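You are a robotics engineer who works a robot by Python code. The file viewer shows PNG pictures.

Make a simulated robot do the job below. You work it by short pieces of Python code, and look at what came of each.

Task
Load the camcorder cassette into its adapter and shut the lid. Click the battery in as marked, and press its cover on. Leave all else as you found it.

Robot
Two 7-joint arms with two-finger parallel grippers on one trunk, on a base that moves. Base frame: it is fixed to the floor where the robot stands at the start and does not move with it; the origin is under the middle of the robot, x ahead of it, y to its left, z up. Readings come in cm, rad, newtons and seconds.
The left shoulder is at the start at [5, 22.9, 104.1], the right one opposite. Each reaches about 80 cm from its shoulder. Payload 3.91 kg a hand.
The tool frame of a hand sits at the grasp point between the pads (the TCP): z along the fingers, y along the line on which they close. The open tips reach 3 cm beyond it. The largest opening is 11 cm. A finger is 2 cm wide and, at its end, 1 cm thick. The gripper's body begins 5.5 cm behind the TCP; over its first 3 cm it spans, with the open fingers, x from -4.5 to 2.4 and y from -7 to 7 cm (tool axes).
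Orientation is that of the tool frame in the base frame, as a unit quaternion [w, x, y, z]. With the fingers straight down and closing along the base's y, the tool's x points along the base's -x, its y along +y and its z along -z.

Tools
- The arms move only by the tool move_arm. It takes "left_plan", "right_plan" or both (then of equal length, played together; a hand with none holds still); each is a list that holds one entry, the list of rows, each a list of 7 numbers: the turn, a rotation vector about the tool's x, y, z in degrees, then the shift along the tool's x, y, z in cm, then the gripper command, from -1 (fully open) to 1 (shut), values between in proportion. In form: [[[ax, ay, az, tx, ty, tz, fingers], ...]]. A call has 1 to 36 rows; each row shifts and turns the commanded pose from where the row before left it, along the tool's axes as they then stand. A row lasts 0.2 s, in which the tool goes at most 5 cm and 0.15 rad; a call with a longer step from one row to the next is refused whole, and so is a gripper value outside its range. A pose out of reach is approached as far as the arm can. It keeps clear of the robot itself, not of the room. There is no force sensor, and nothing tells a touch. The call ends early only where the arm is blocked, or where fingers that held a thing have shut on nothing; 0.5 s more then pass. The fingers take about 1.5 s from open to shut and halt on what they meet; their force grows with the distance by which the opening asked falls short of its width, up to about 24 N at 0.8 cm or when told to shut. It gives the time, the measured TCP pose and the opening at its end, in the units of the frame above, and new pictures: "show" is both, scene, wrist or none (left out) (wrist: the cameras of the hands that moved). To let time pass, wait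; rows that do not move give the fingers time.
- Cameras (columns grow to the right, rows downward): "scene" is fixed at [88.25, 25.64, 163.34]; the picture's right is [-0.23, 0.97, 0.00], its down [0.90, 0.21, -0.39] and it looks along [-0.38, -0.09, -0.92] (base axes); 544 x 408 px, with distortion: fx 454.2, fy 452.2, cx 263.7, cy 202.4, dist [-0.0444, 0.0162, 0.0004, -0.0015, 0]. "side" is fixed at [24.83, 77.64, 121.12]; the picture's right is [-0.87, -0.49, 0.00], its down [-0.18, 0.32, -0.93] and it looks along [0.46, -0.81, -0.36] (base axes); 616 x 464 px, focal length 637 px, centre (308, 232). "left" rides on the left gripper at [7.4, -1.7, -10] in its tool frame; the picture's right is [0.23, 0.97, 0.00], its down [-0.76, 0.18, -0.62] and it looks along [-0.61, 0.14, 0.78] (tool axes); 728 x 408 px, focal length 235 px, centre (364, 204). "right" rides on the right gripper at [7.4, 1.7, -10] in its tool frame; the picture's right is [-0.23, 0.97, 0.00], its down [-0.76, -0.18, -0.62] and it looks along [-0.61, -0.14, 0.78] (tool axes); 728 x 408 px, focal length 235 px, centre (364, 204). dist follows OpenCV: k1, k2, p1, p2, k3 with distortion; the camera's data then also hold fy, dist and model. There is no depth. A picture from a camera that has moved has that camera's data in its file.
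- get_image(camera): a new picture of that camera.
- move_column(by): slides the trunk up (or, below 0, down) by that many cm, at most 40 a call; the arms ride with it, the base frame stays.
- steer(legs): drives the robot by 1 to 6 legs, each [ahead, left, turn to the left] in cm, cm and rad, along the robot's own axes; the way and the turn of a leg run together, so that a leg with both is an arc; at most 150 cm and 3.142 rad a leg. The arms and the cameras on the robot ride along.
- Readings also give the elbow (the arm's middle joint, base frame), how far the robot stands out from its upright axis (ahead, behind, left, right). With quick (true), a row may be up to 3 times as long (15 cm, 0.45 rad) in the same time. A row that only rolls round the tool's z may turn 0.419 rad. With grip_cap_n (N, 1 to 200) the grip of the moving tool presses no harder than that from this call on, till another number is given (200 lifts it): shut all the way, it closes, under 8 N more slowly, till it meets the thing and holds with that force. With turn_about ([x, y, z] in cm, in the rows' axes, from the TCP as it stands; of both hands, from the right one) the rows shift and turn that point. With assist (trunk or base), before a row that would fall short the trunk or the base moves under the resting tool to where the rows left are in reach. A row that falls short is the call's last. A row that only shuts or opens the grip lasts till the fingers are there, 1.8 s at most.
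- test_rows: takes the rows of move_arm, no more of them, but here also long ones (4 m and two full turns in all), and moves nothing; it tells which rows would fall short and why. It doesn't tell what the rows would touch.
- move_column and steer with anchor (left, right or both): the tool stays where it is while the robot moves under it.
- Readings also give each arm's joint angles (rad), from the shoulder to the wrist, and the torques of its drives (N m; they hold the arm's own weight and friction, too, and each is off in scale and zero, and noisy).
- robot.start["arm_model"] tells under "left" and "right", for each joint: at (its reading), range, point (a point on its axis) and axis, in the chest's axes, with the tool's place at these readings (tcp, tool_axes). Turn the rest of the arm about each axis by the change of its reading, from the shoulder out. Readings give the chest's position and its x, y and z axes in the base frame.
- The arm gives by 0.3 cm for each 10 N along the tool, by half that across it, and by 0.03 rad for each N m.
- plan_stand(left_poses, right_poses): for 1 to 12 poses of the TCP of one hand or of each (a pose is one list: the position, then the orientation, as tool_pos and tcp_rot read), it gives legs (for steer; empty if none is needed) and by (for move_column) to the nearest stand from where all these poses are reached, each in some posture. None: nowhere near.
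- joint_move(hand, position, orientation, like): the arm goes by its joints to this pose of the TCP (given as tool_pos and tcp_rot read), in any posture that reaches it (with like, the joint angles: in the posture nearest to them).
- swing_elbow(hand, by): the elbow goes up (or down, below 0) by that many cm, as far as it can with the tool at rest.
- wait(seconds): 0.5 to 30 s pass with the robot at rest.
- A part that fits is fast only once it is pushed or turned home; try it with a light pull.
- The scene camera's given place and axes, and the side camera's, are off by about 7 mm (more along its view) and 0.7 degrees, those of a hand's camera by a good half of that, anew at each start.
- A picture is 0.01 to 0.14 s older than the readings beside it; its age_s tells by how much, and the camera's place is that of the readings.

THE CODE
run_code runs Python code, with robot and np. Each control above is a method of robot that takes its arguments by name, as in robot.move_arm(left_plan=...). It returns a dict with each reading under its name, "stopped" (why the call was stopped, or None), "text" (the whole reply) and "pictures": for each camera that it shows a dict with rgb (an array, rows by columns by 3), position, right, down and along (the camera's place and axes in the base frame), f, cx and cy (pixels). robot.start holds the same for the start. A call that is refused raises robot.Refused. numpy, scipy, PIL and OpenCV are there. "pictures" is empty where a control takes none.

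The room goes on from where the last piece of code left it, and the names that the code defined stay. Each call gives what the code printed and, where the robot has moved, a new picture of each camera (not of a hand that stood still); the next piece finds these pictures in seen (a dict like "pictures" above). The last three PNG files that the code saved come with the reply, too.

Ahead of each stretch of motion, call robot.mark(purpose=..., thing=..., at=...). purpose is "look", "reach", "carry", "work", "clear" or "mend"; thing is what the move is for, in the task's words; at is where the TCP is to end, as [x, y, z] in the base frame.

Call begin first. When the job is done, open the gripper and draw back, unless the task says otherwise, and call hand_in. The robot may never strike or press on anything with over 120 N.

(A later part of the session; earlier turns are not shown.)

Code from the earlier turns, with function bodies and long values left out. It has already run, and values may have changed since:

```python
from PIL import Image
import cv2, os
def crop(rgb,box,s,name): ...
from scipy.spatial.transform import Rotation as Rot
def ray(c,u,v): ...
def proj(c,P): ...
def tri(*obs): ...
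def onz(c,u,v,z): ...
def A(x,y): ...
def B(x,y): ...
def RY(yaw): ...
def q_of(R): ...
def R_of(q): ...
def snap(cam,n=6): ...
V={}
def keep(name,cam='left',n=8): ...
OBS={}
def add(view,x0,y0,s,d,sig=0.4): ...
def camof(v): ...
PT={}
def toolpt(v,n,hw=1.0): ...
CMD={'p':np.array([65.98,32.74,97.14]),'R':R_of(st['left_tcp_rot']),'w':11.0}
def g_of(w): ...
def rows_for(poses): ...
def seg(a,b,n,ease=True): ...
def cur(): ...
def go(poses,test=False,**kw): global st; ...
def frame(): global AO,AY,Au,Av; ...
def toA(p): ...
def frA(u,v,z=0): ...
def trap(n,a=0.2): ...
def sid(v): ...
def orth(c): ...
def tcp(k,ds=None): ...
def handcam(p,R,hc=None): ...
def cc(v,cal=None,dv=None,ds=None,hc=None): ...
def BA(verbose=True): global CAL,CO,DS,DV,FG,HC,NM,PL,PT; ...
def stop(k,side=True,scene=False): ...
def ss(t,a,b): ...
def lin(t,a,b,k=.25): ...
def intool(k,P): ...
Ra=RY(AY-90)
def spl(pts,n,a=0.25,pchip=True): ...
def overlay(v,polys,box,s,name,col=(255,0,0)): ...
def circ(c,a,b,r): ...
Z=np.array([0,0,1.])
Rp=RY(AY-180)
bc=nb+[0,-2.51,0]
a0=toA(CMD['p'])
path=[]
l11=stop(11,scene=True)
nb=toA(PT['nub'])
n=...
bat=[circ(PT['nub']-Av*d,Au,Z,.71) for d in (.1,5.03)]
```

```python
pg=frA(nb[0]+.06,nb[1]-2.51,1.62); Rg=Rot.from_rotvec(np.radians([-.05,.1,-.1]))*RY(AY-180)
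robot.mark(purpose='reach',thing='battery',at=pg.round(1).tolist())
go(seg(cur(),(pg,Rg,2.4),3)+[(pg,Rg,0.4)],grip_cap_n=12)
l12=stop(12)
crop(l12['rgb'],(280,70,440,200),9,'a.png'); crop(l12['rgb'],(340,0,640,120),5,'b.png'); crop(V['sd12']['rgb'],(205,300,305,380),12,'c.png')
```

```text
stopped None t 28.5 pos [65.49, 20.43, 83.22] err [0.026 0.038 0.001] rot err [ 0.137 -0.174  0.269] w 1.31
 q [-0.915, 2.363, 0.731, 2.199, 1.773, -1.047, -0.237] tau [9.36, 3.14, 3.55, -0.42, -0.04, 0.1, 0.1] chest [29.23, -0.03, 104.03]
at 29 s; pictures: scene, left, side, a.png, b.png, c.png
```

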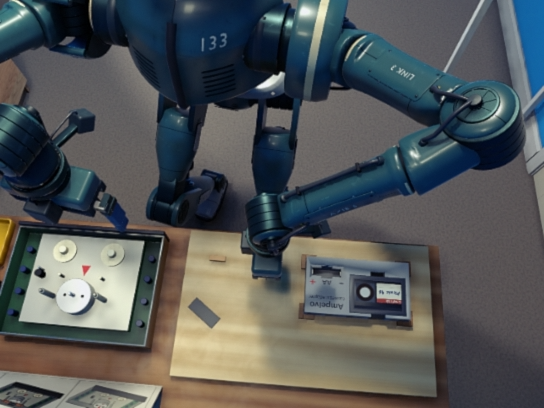

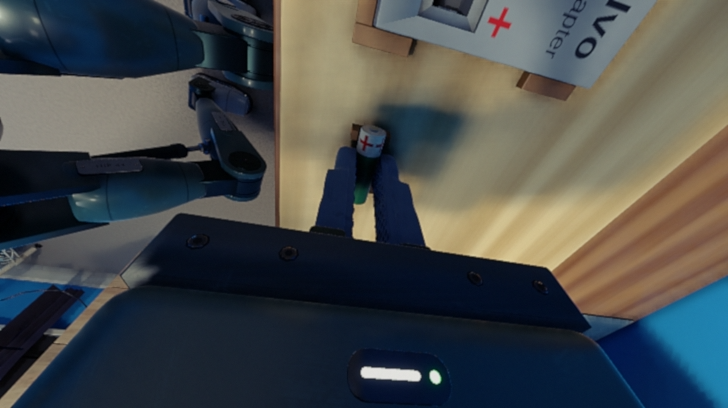

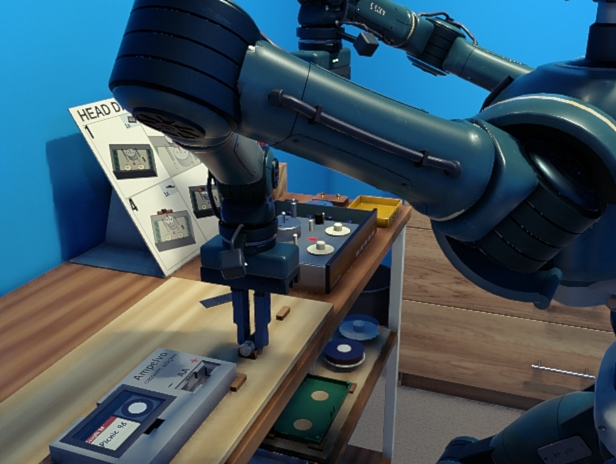

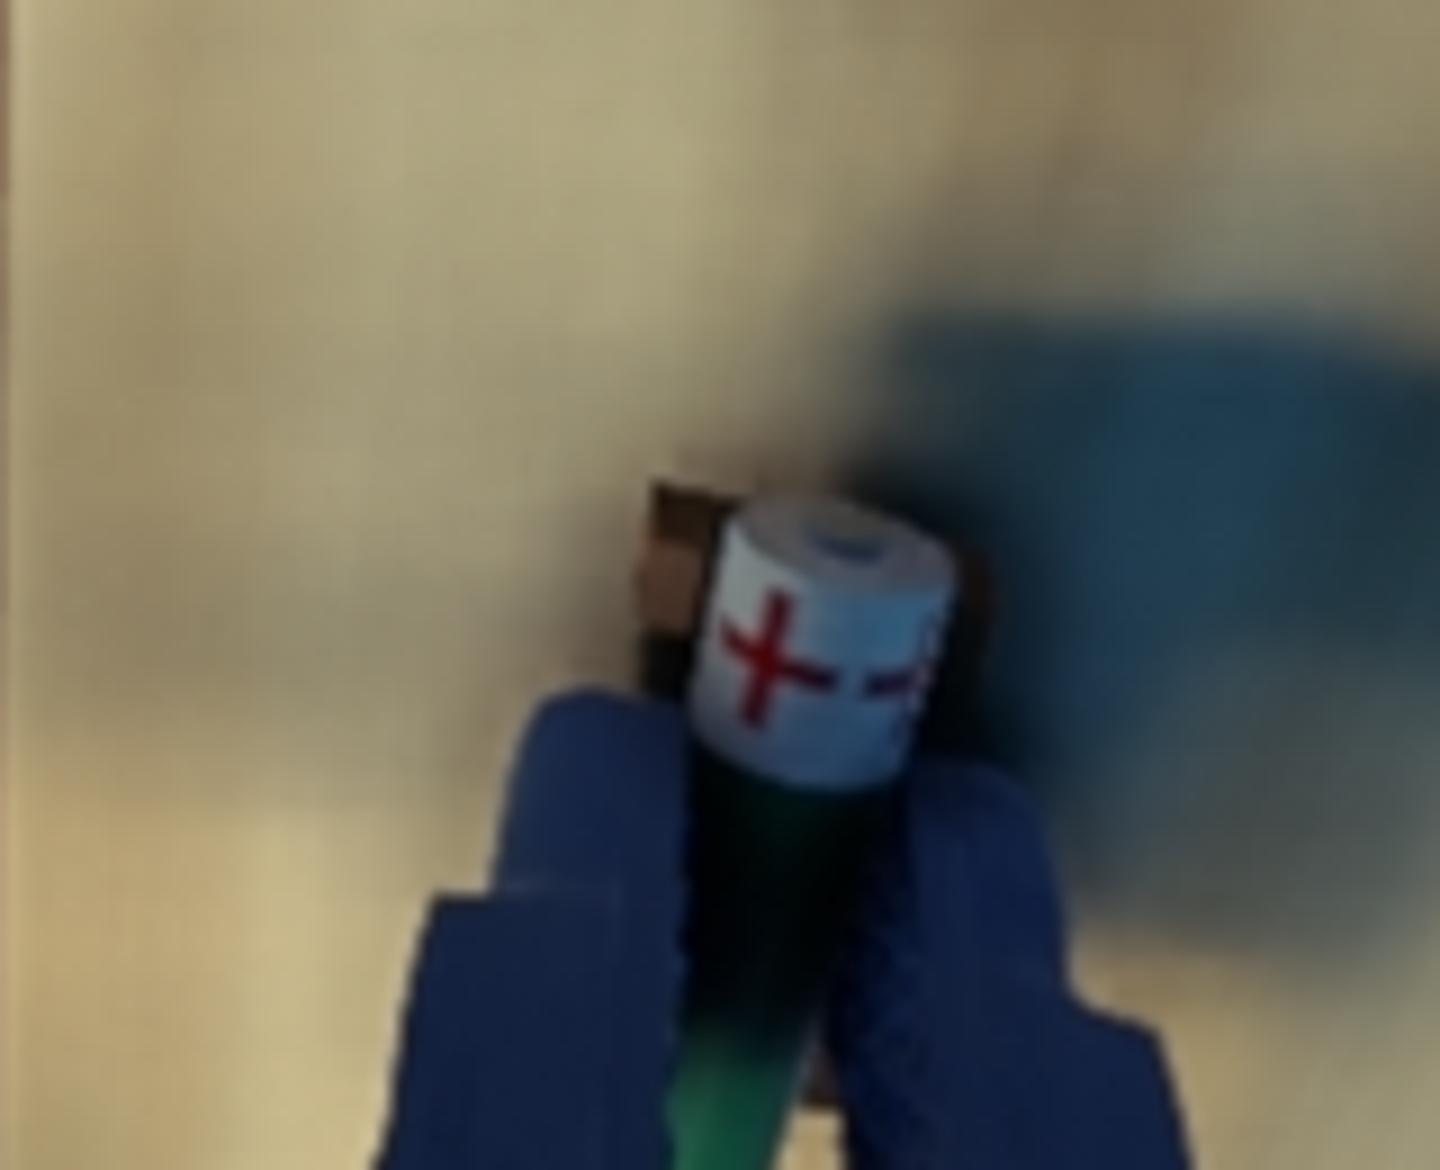

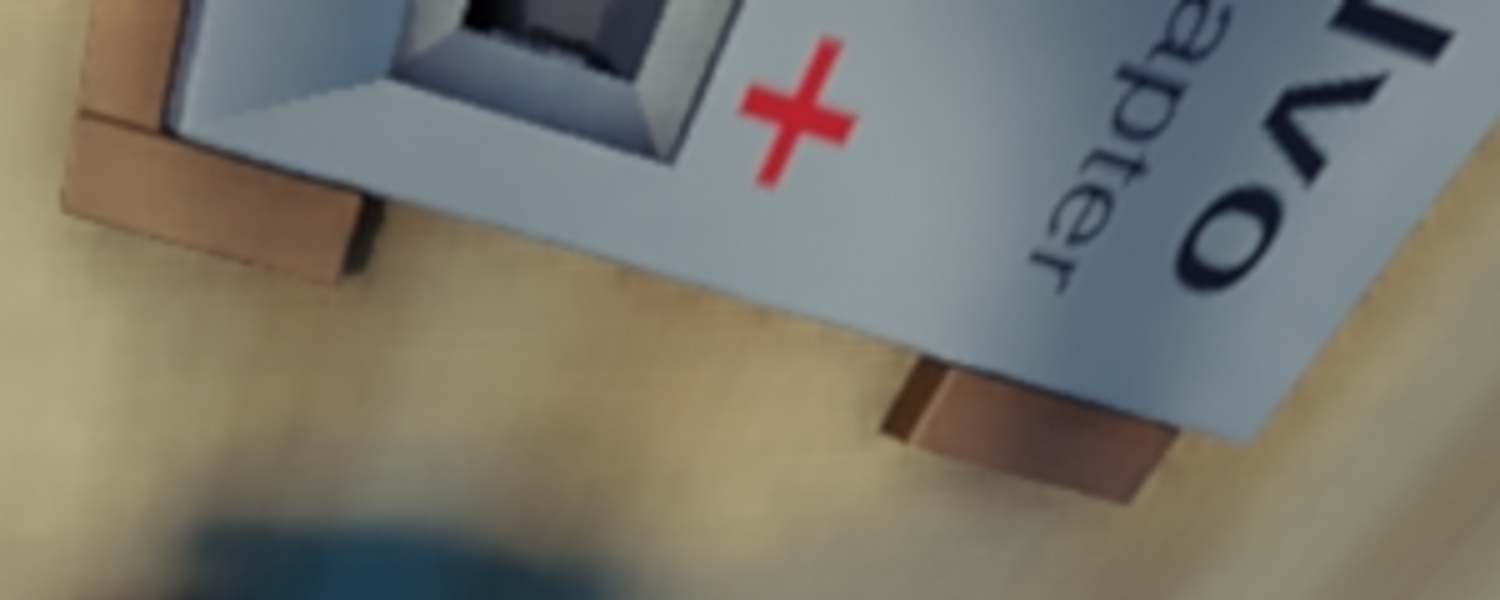

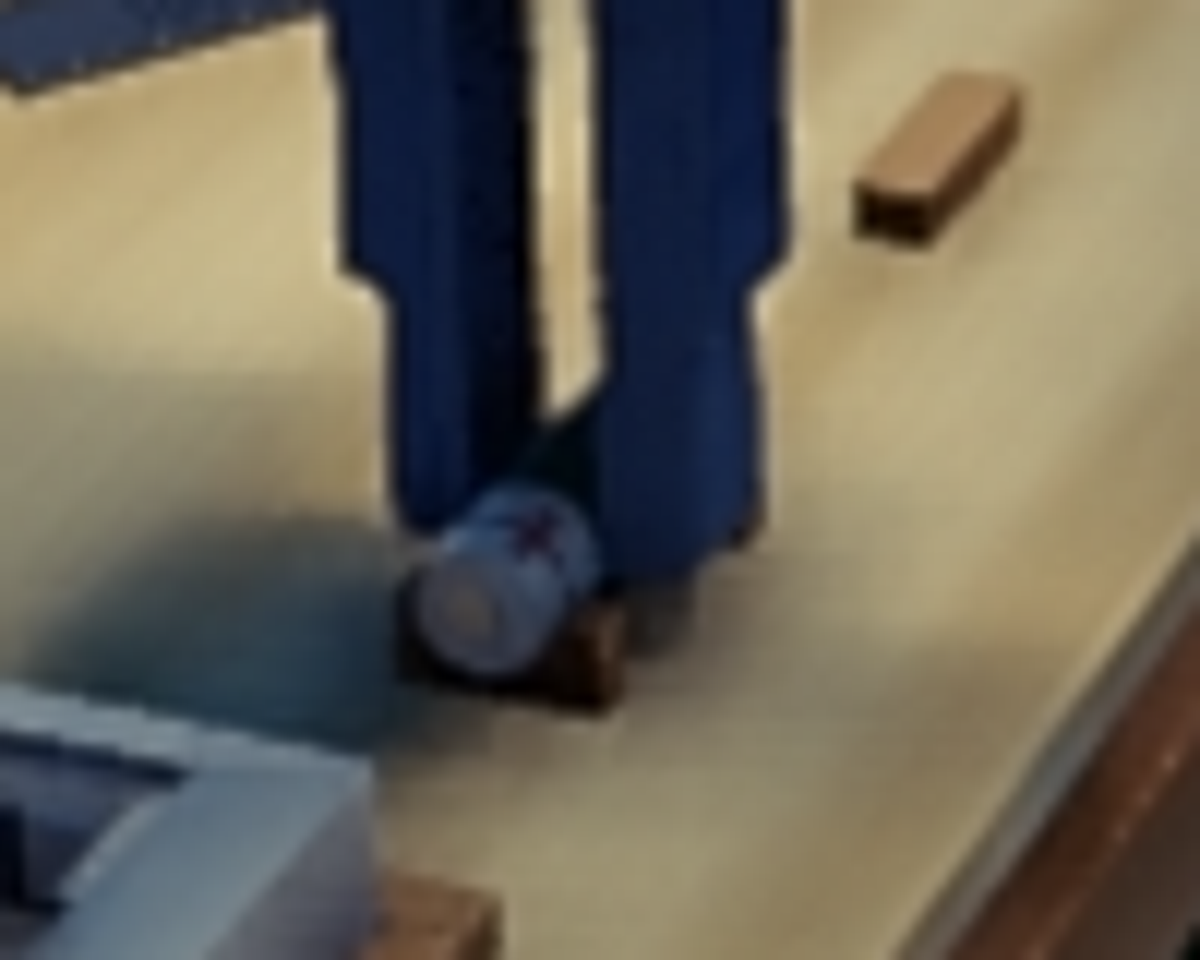

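```python
add('l12',280,70,9,dict(nub=(848,526,.6)))
add('l12',340,0,5,dict(A_nr=(171,132,.6),A_fr=(1249,445,.6),A_plus=(799,114),A_b_nr=(386,76,.6),A_b_fr=(671,166,.6),J_nr=(457,26,.6),J_fr=(633,82,.6)))
SL=np.array([-2.375,-5.58])
robot.mark(purpose='carry',thing='battery',at=frA(*SL,3.1).round(1).tolist())
a0=toA(CMD['p']);n=26;path=[]
for i in range(1,n+1):
    t=i/n; s=lin(t,.08,1,.3); h=a0[2]+(5.0-a0[2])*ss(t,-.02,.22)+(4.0-5.0)*ss(t,.7,1)
    path.append((frA(a0[0]+(SL[0]+.04-a0[0])*s,a0[1]+(SL[1]-a0[1])*s,h),RY(AY-180+180*lin(t,.07,1,.11)),0.4))
print(np.abs(np.array(rows_for(path))).max(0),[toA(p[0]) for p in path[:4]])
go(path)
l13=stop(13,scene=True)
crop(l13['rgb'],(280,70,440,200),9,'a.png'); crop(l13['rgb'],(150,30,480,260),4.5,'b.png'); crop(V['sd13']['rgb'],(150,325,250,405),12,'c.png')
```

```text
[0.107 0.033 8.364 0.456 0.647 0.841 0.927] [array([ -3.94 , -16.294,   2.091]), array([ -3.94 , -16.294,   2.807]), array([ -3.934, -16.257,   3.648]), array([ -3.915, -16.13 ,   4.405])]
stopped None t 34.0 pos [65.36, 31.26, 85.64] err [0.018 0.035 0.041] rot err [-0.175  0.149  0.007] w 1.3
 q [-0.482, 2.244, 0.227, 2.168, 1.932, -0.981, 2.459] tau [7.97, 8.46, 3.65, -1.53, 0.06, 0.08, 0.1] chest [29.32, -0.05, 104.07]
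at 34 s; pictures: scene, left, side, a.png, b.png, c.png
```

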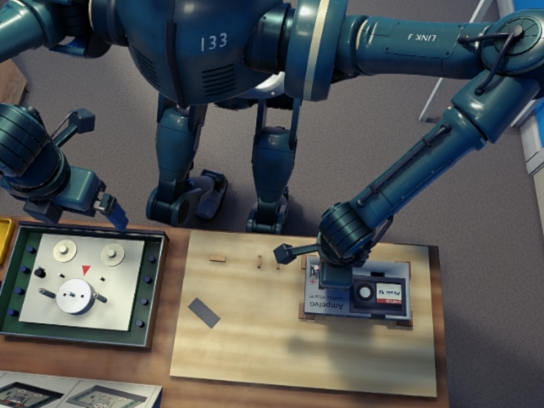

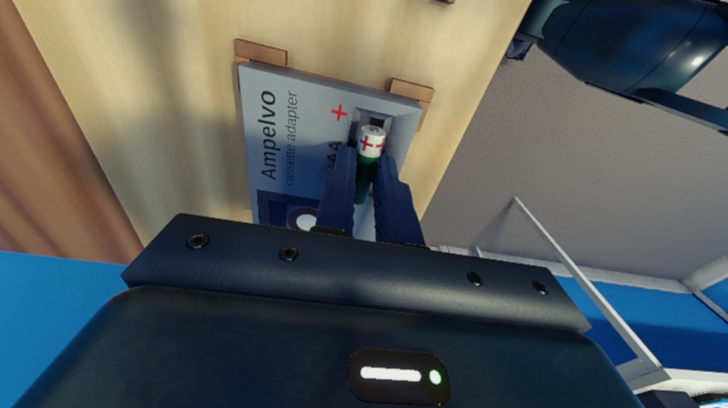

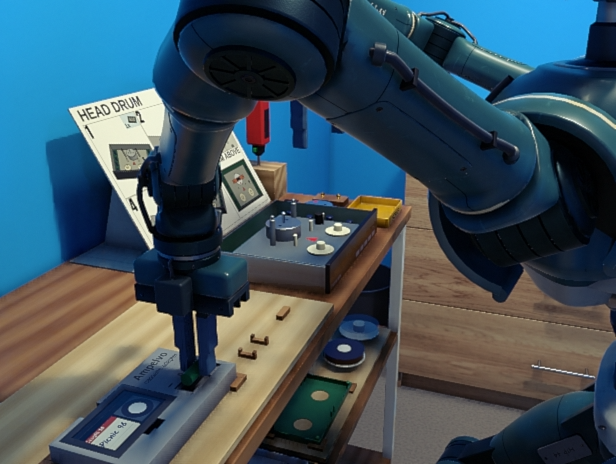

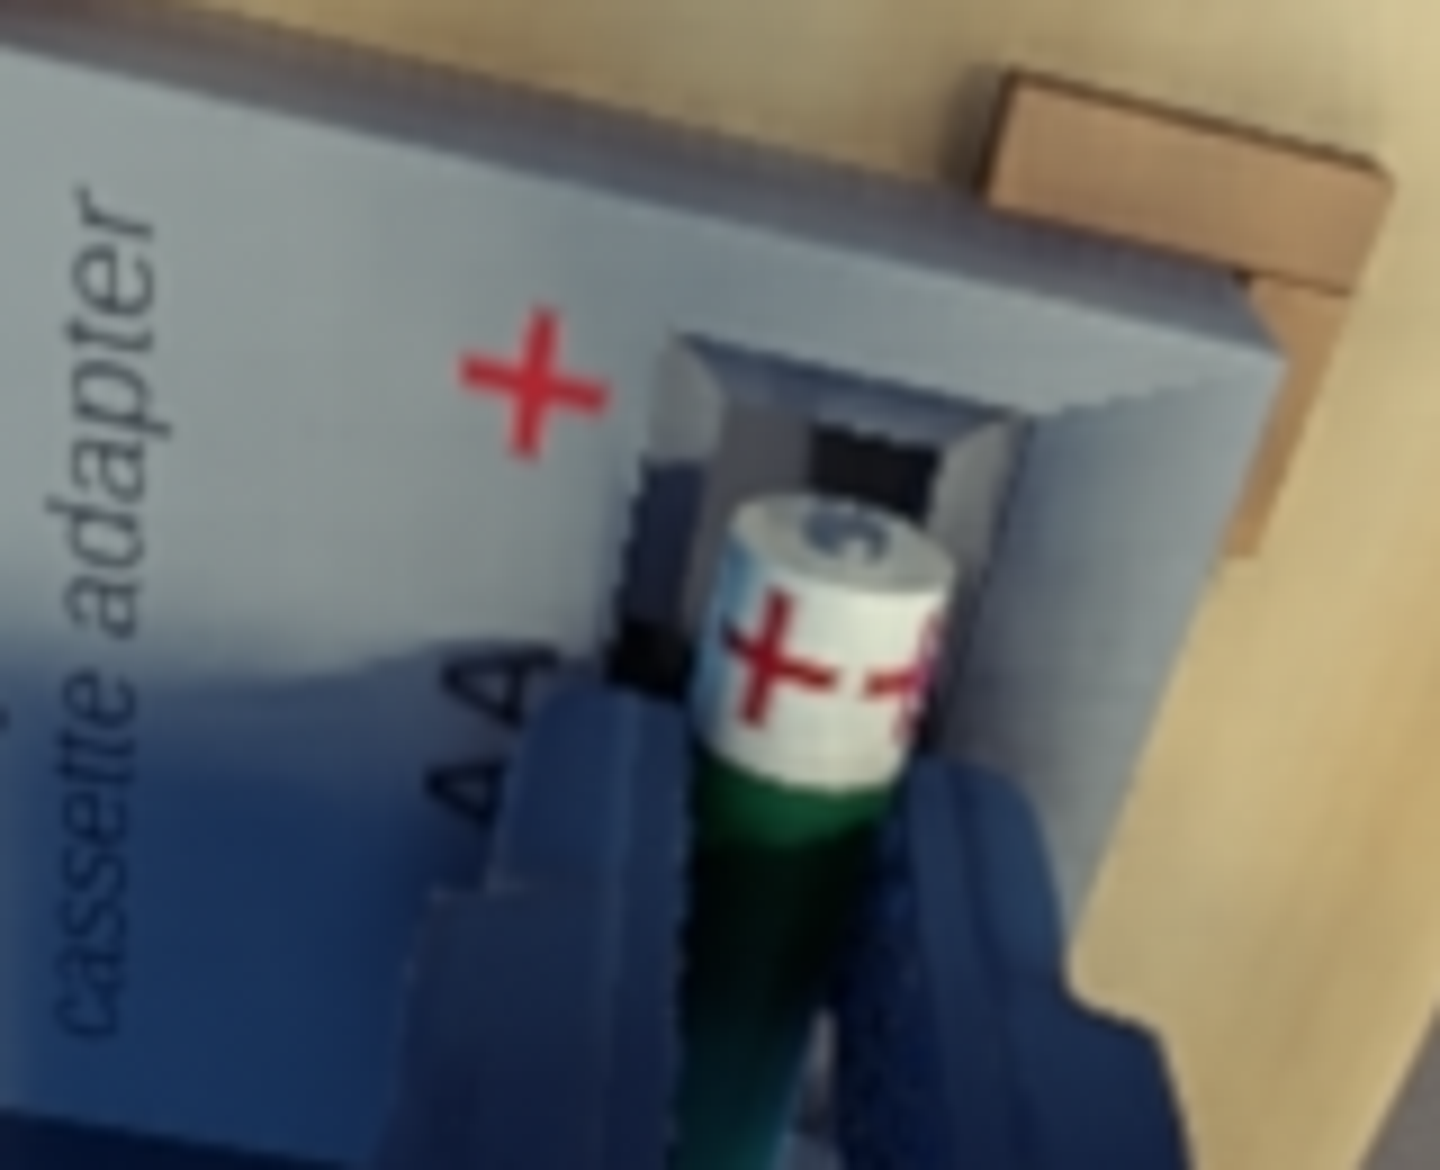

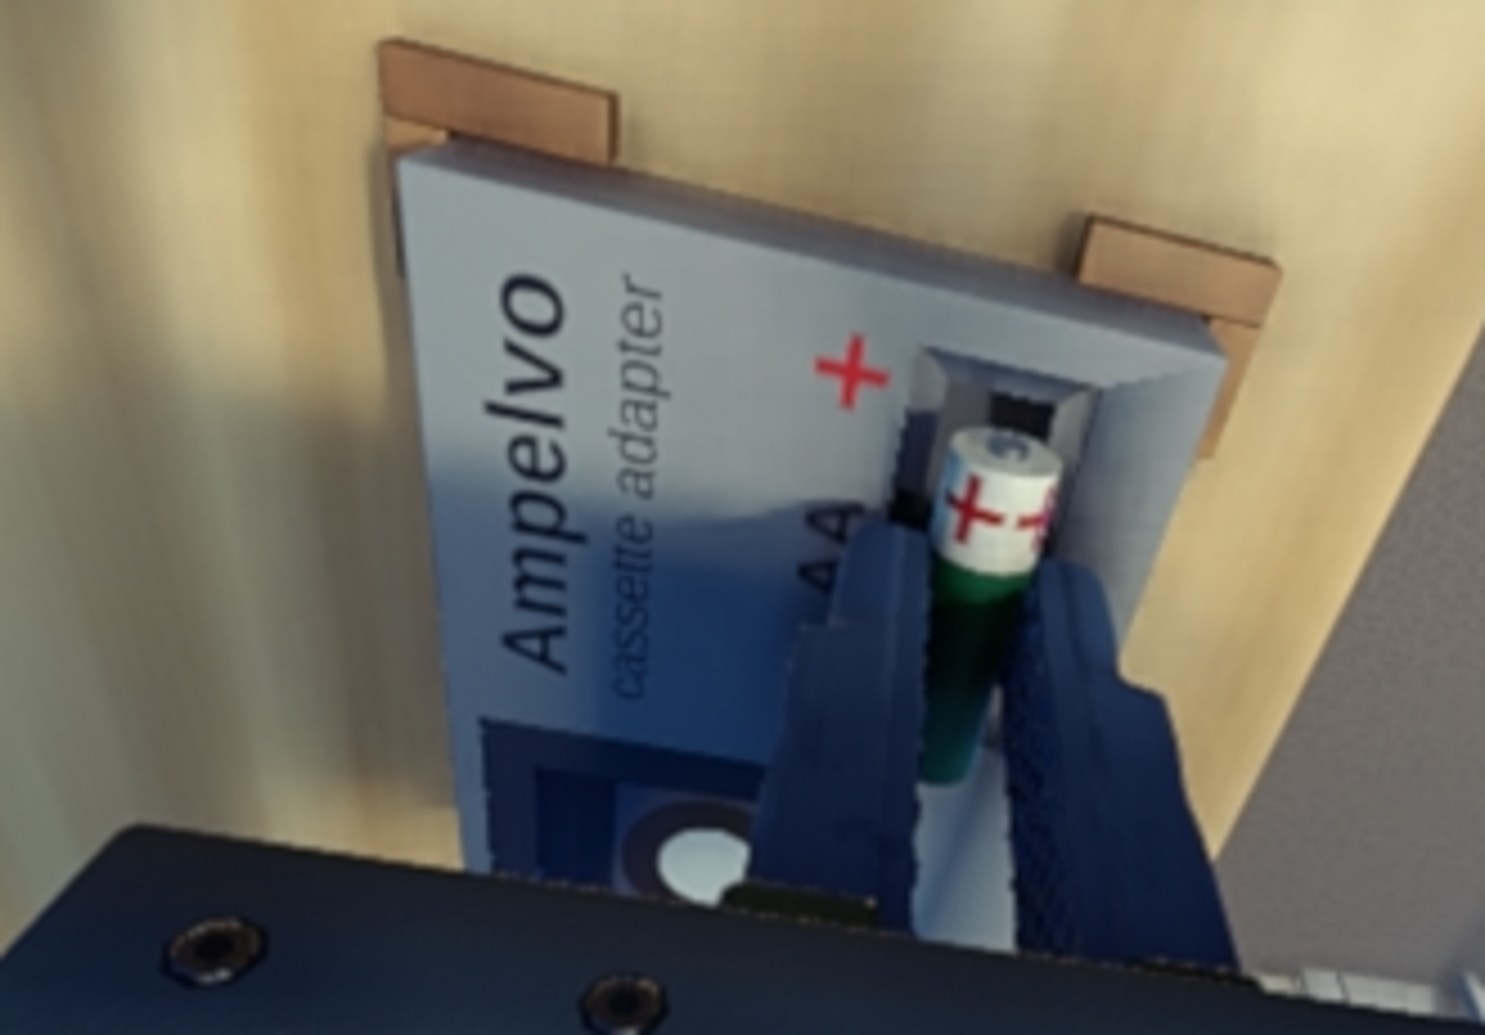

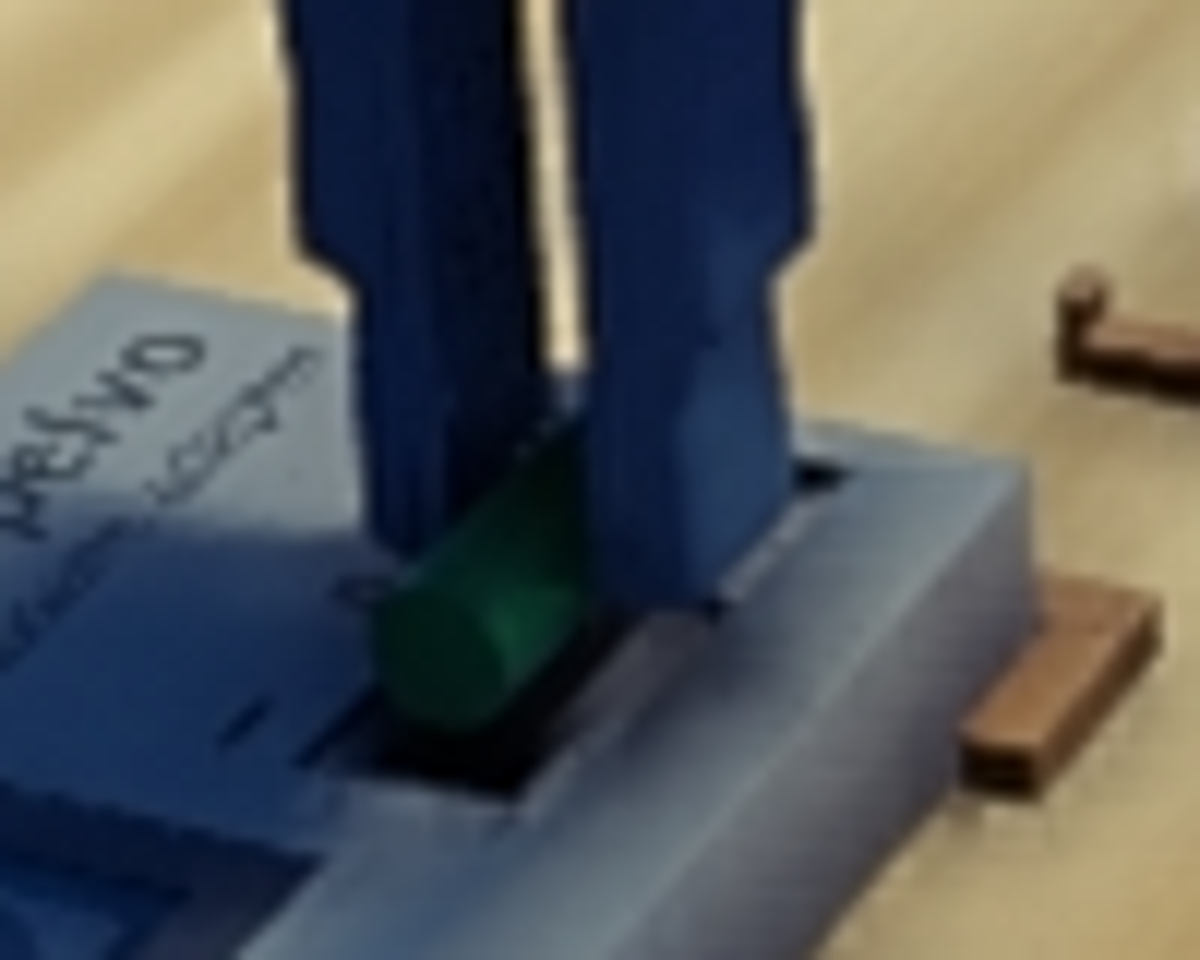

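```python
add('l13',280,70,9,dict(A_plus=(535,385),A_b_fr=(672,328),A_b_nr=(1030,417),A_nr=(1288,359),J_fr=(723,394),J_nr=(942,446)))
add('l13',150,30,4.5,dict(A_fr=(396,161)))
BA(False)
for n in PT:
    if n[0] in 'J' or n.startswith('A_b_'): print(n,toA(PT[n]))
nbt=intool('12',PT['nub']);print('nub in tool',nbt)
p,R=tcp('13');print('tcp',toA(p),'nub',toA(p+R.apply(nbt)),'minus',toA(p+R.apply(nbt-[5.03,0,0])))
bat=[circ(p+R.apply(nbt-[d,0,0]),Au,Z,.70) for d in (.1,5.03)]
slot=[[PT[k] for k in ('J_nr','J_nl','J_fl','J_fr','J_nr')],[PT['A_b_'+k] for k in ('nr','nl','fl','fr','nr')]]
overlay('l13',bat+slot,(320,95,420,215),9,'a.png');overlay('sd13',bat+slot,(165,345,235,405),16,'b.png')
```

```text
l1 rms 0.27 []
l10 rms 0.30 []
l11 rms 0.28 []
l12 rms 0.39 [('A_nr', [1.0, -0.2])]
l13 rms 0.34 [('A_b_nr', [1.0, -0.1])]
l2 rms 0.34 [('C_nr', [0.6, -0.9])]
l3 rms 0.24 []
l4 rms 0.21 []
l5 rms 0.23 []
l6 rms 0.20 []
l7 rms 0.23 []
l8 rms 0.19 []
r0 rms 0.28 []
r1 rms 0.23 []
sc0 rms 0.23 []
sd0 rms 0.25 []
sd1 rms 0.32 []
sd11 rms 0.18 []
sd2 rms 0.26 []
sd3 rms 0.24 []
sd7 rms 0.31 []
HC [-0.197 -0.04  -0.044 -0.201 -0.027  0.509] [0.028 0.023 0.026 0.103 0.073 0.055] CO [-0.041  0.011 -0.017] FG [0.947 0.08 ]
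{'A': (81.606, 0.032), 'B': (79.051, 0.078), 'C': (81.107, 0.035), 'J': (81.244, 0.036), 'K': (79.234, 0.053), 's': (81.402, 0.046)}
10 [65.742 40.557 84.686] [ 0.024 -0.239  9.104] None
11 [65.335 20.406 84.76 ] [  0.213  -0.02  -80.717] (array([-0.08 ,  0.016, -0.033]), array([ 0.137, -0.141,  0.13 ]))
12 [65.442 20.425 83.205] [  0.149   0.037 -80.667] (array([-0.022,  0.033, -0.014]), array([ 0.176, -0.163,  0.27 ]))
13 [65.24  31.247 85.59 ] [-0.012  0.284 99.127] (array([-0.102,  0.021, -0.009]), array([-0.197,  0.154, -0.036]))
AO [66.766 37.113 81.595] 99.15465745036197
A_b_fl [-1.155 -2.553  0.009]
A_b_fr [-1.163 -8.632  0.012]
A_b_nl [-3.65  -2.523  0.008]
A_b_nr [-3.641 -8.621  0.022]
J_f1 [-1.612 -6.635 -0.352]
J_f2 [-1.59  -4.619 -0.349]
J_fl [-1.604 -3.017 -0.348]
J_fr [-1.625 -8.181 -0.361]
J_n1 [-3.119 -6.625 -0.349]
J_n2 [-3.116 -4.668 -0.349]
J_nl [-3.103 -3.003 -0.348]
J_nr [-3.109 -8.173 -0.35 ]
nub in tool [ 2.48  -0.031  2.815]
tcp [-2.439 -5.548  3.995] nub [-2.418 -8.037  1.188] minus [-2.416 -3.007  1.173]
at 34 s; pictures: a.png, b.png
```

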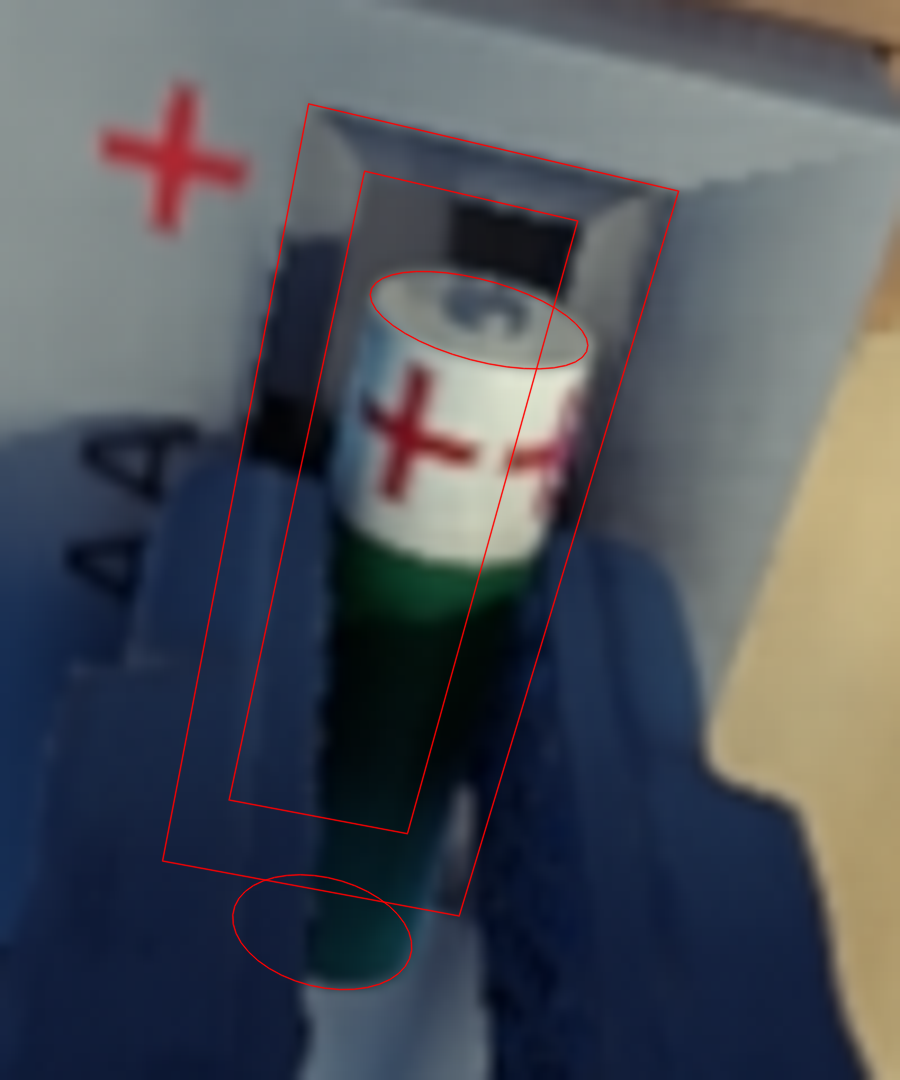

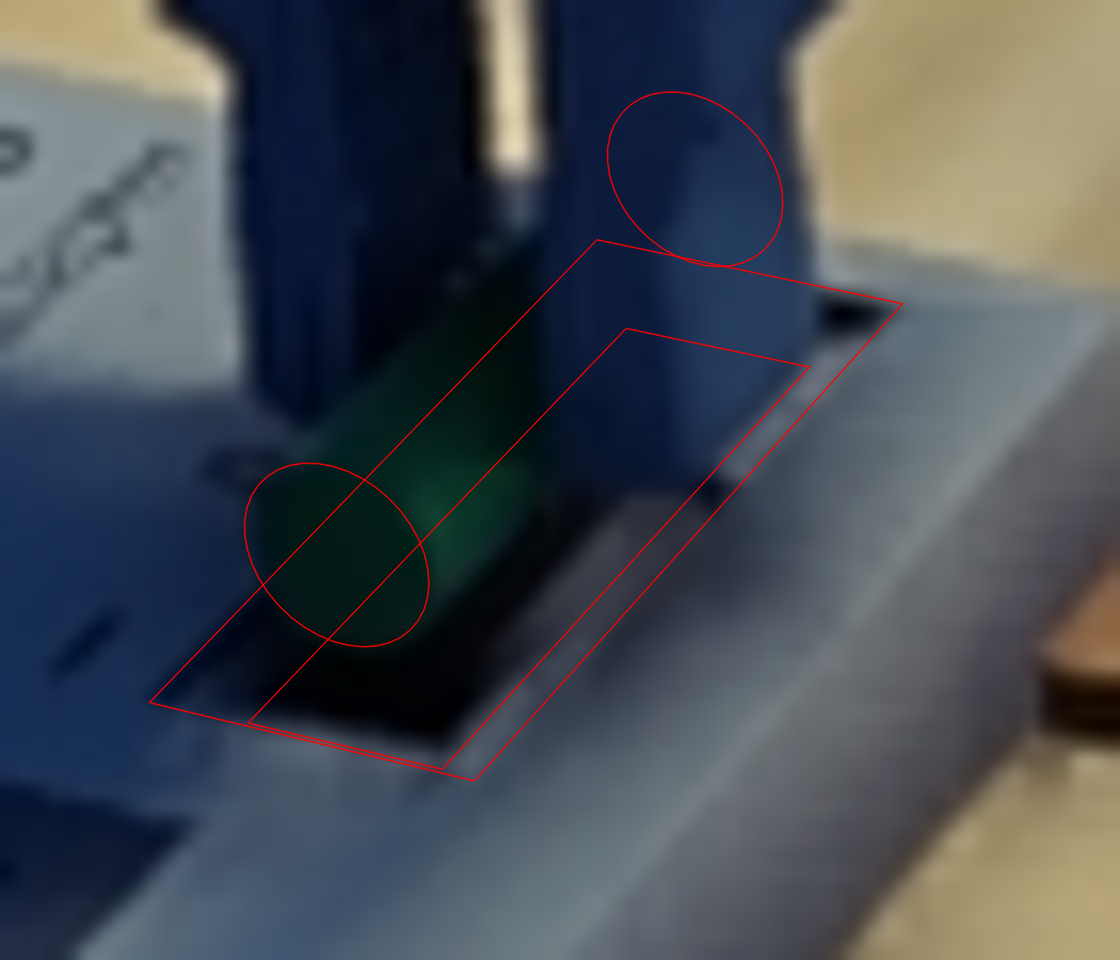

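```python
a=toA(CMD['p']); Rs=Rot.from_rotvec(np.radians([.1,-.1,0]))*RY(AY)
robot.mark(purpose='carry',thing='battery',at=frA(*SL,3.1).round(1).tolist())
go([(frA(a[0]+.03,a[1]-.07,h),Rs,0.4) for h in (3.65,3.33,3.1)])
l14=stop(14)
crop(l14['rgb'],(280,80,440,215),9,'a.png'); crop(l14['rgb'],(150,30,480,260),4.5,'b.png'); crop(V['sd14']['rgb'],(150,325,250,405),12,'c.png')
```

```text
stopped None t 34.7 pos [65.17, 31.1, 84.62] err [-0.213 -0.061 -0.075] rot err [-0.113  0.262 -0.071] w 1.3
 q [-0.513, 2.251, 0.229, 2.168, 1.913, -0.955, 2.471] tau [6.84, 7.98, 3.28, -1.61, -0.16, 0.22, 0.11] chest [29.32, -0.05, 104.08]
at 35 s; pictures: scene, left, side, a.png, b.png, c.png
```

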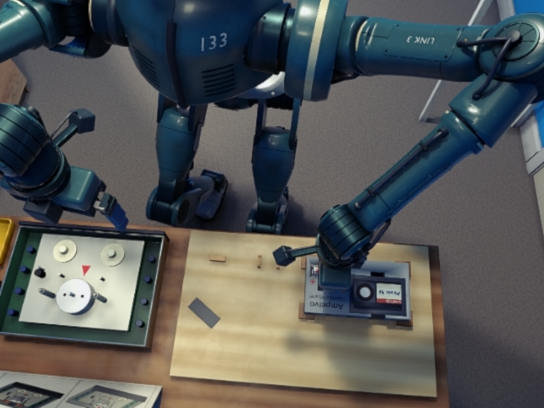

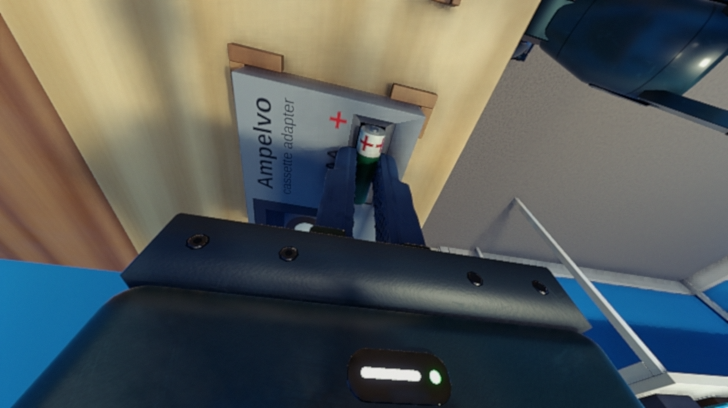

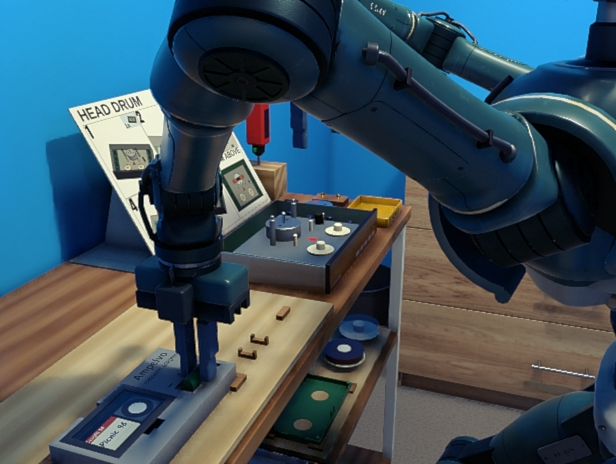

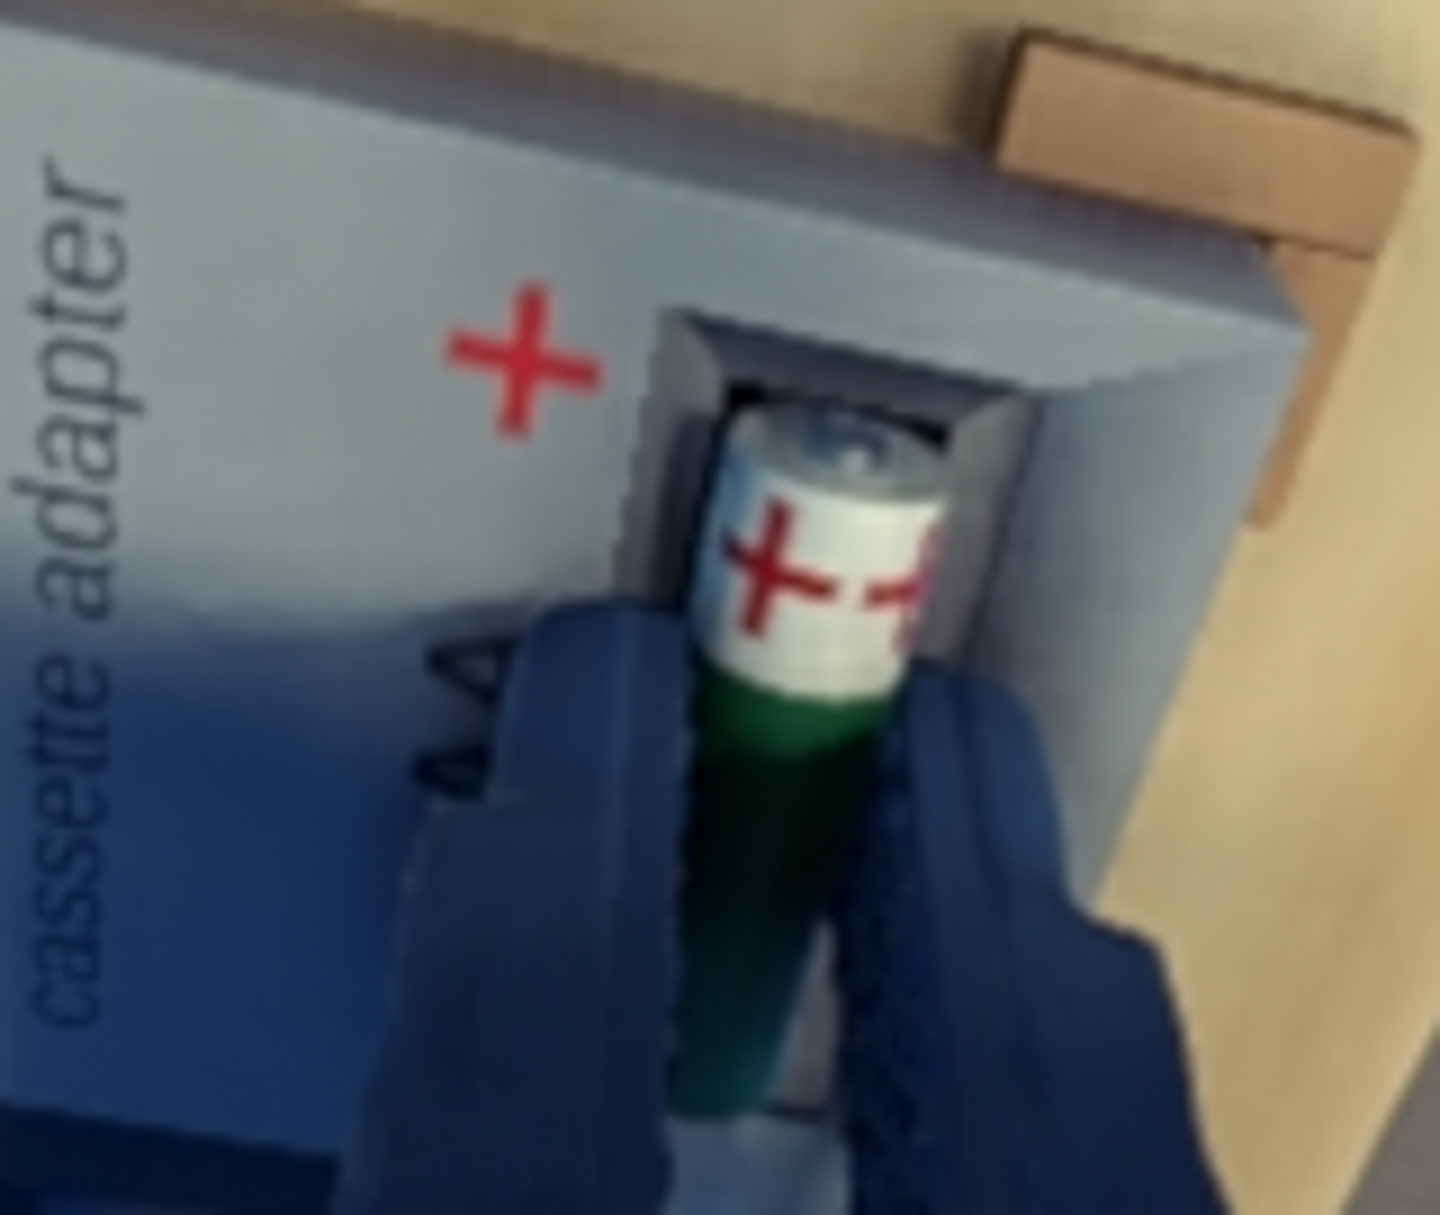

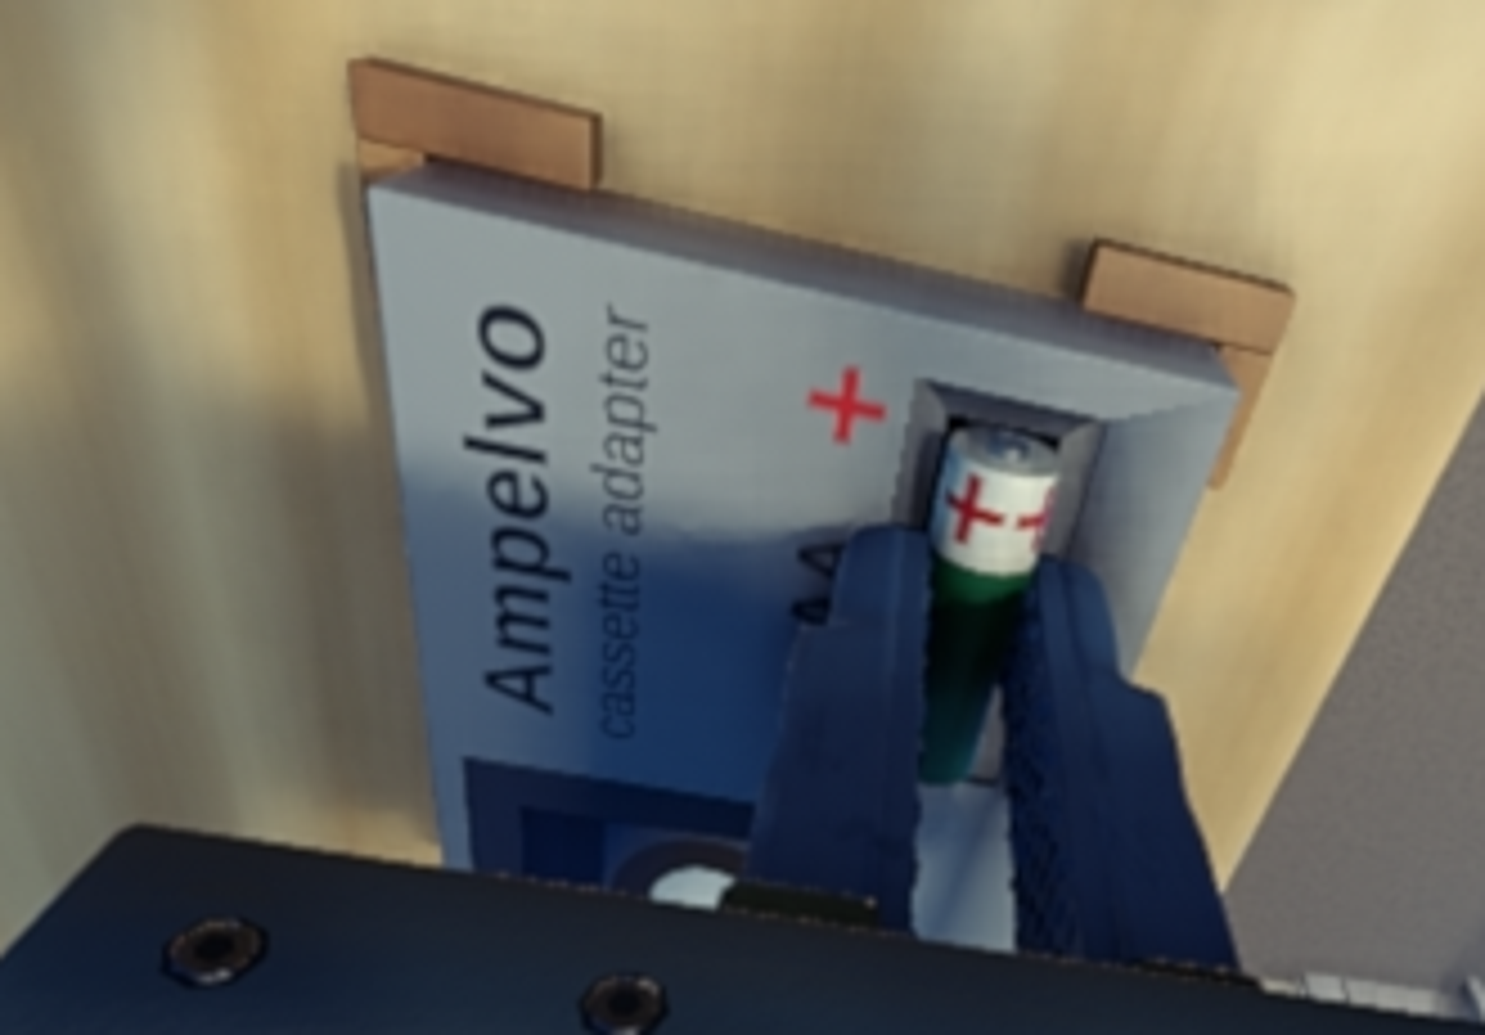

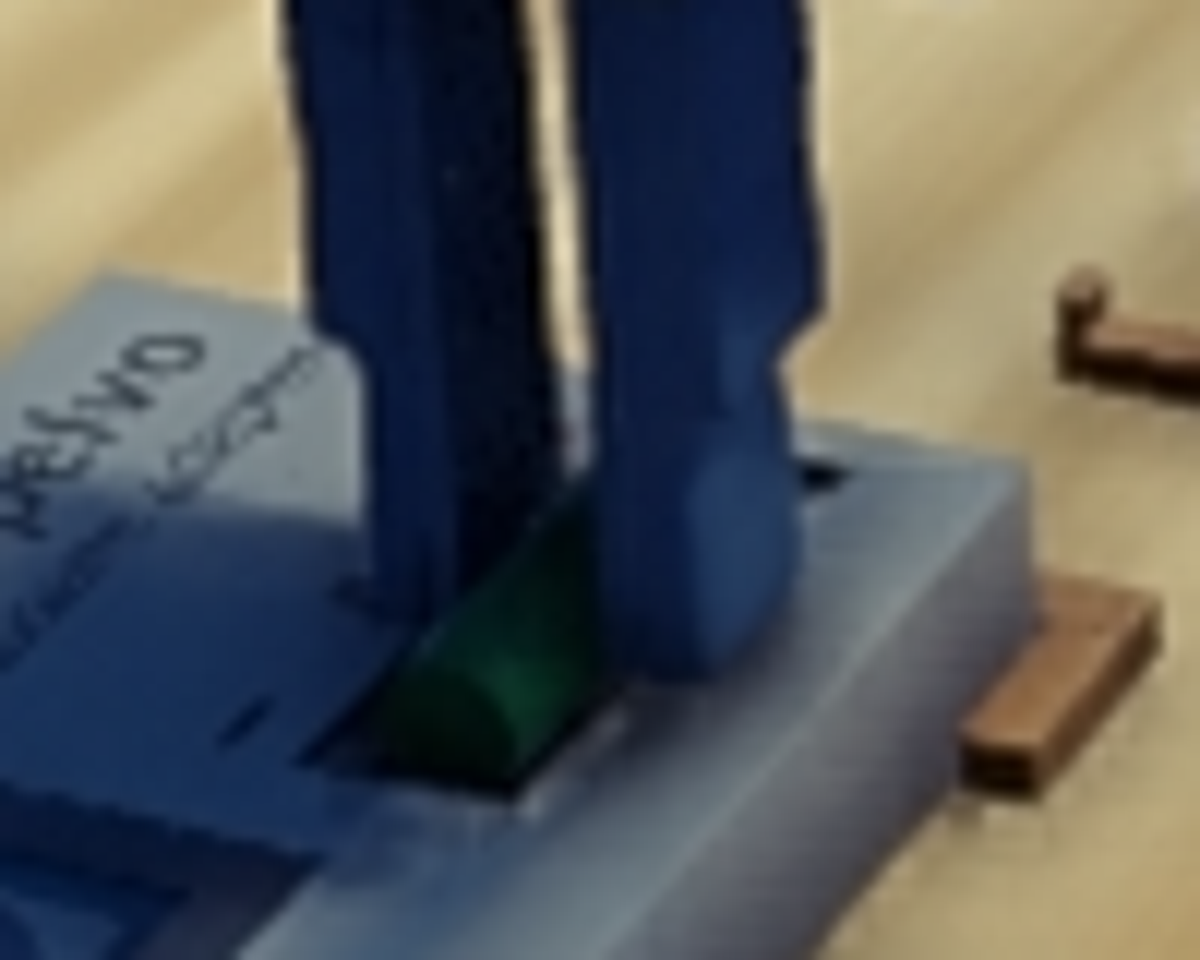

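```python
add('l14',280,80,9,dict(A_plus=(525,361),A_b_fr=(667,303),A_b_nr=(1040,396),A_nr=(1312,332),J_fr=(722,372),J_nr=(953,430)))
add('l14',150,30,4.5,dict(A_fr=(367,186)))
a=toA(CMD['p'])
robot.mark(purpose='clear',thing='battery',at=frA(a[0],a[1],4.2).round(1).tolist())
go([(frA(a[0],a[1],3.1),Rs,2.2),(frA(a[0],a[1],3.6),Rs,3.0),(frA(a[0],a[1],4.2),Rs,3.0)])
l15=stop(15)
crop(l15['rgb'],(280,80,440,215),9,'a.png'); crop(l15['rgb'],(150,30,480,260),4.5,'b.png'); crop(V['sd15']['rgb'],(150,325,250,405),12,'c.png')
```

```text
stopped None t 35.9 pos [65.12, 31.21, 85.66] err [-0.263  0.049 -0.135] rot err [-0.113  0.262 -0.071] w 2.99
 q [-0.48, 2.246, 0.229, 2.169, 1.934, -0.984, 2.459] tau [7.55, 7.3, 3.65, -1.37, 0.07, -0.01, 0.04] chest [29.32, -0.05, 104.07]
at 36 s; pictures: scene, left, side, a.png, b.png, c.png
```

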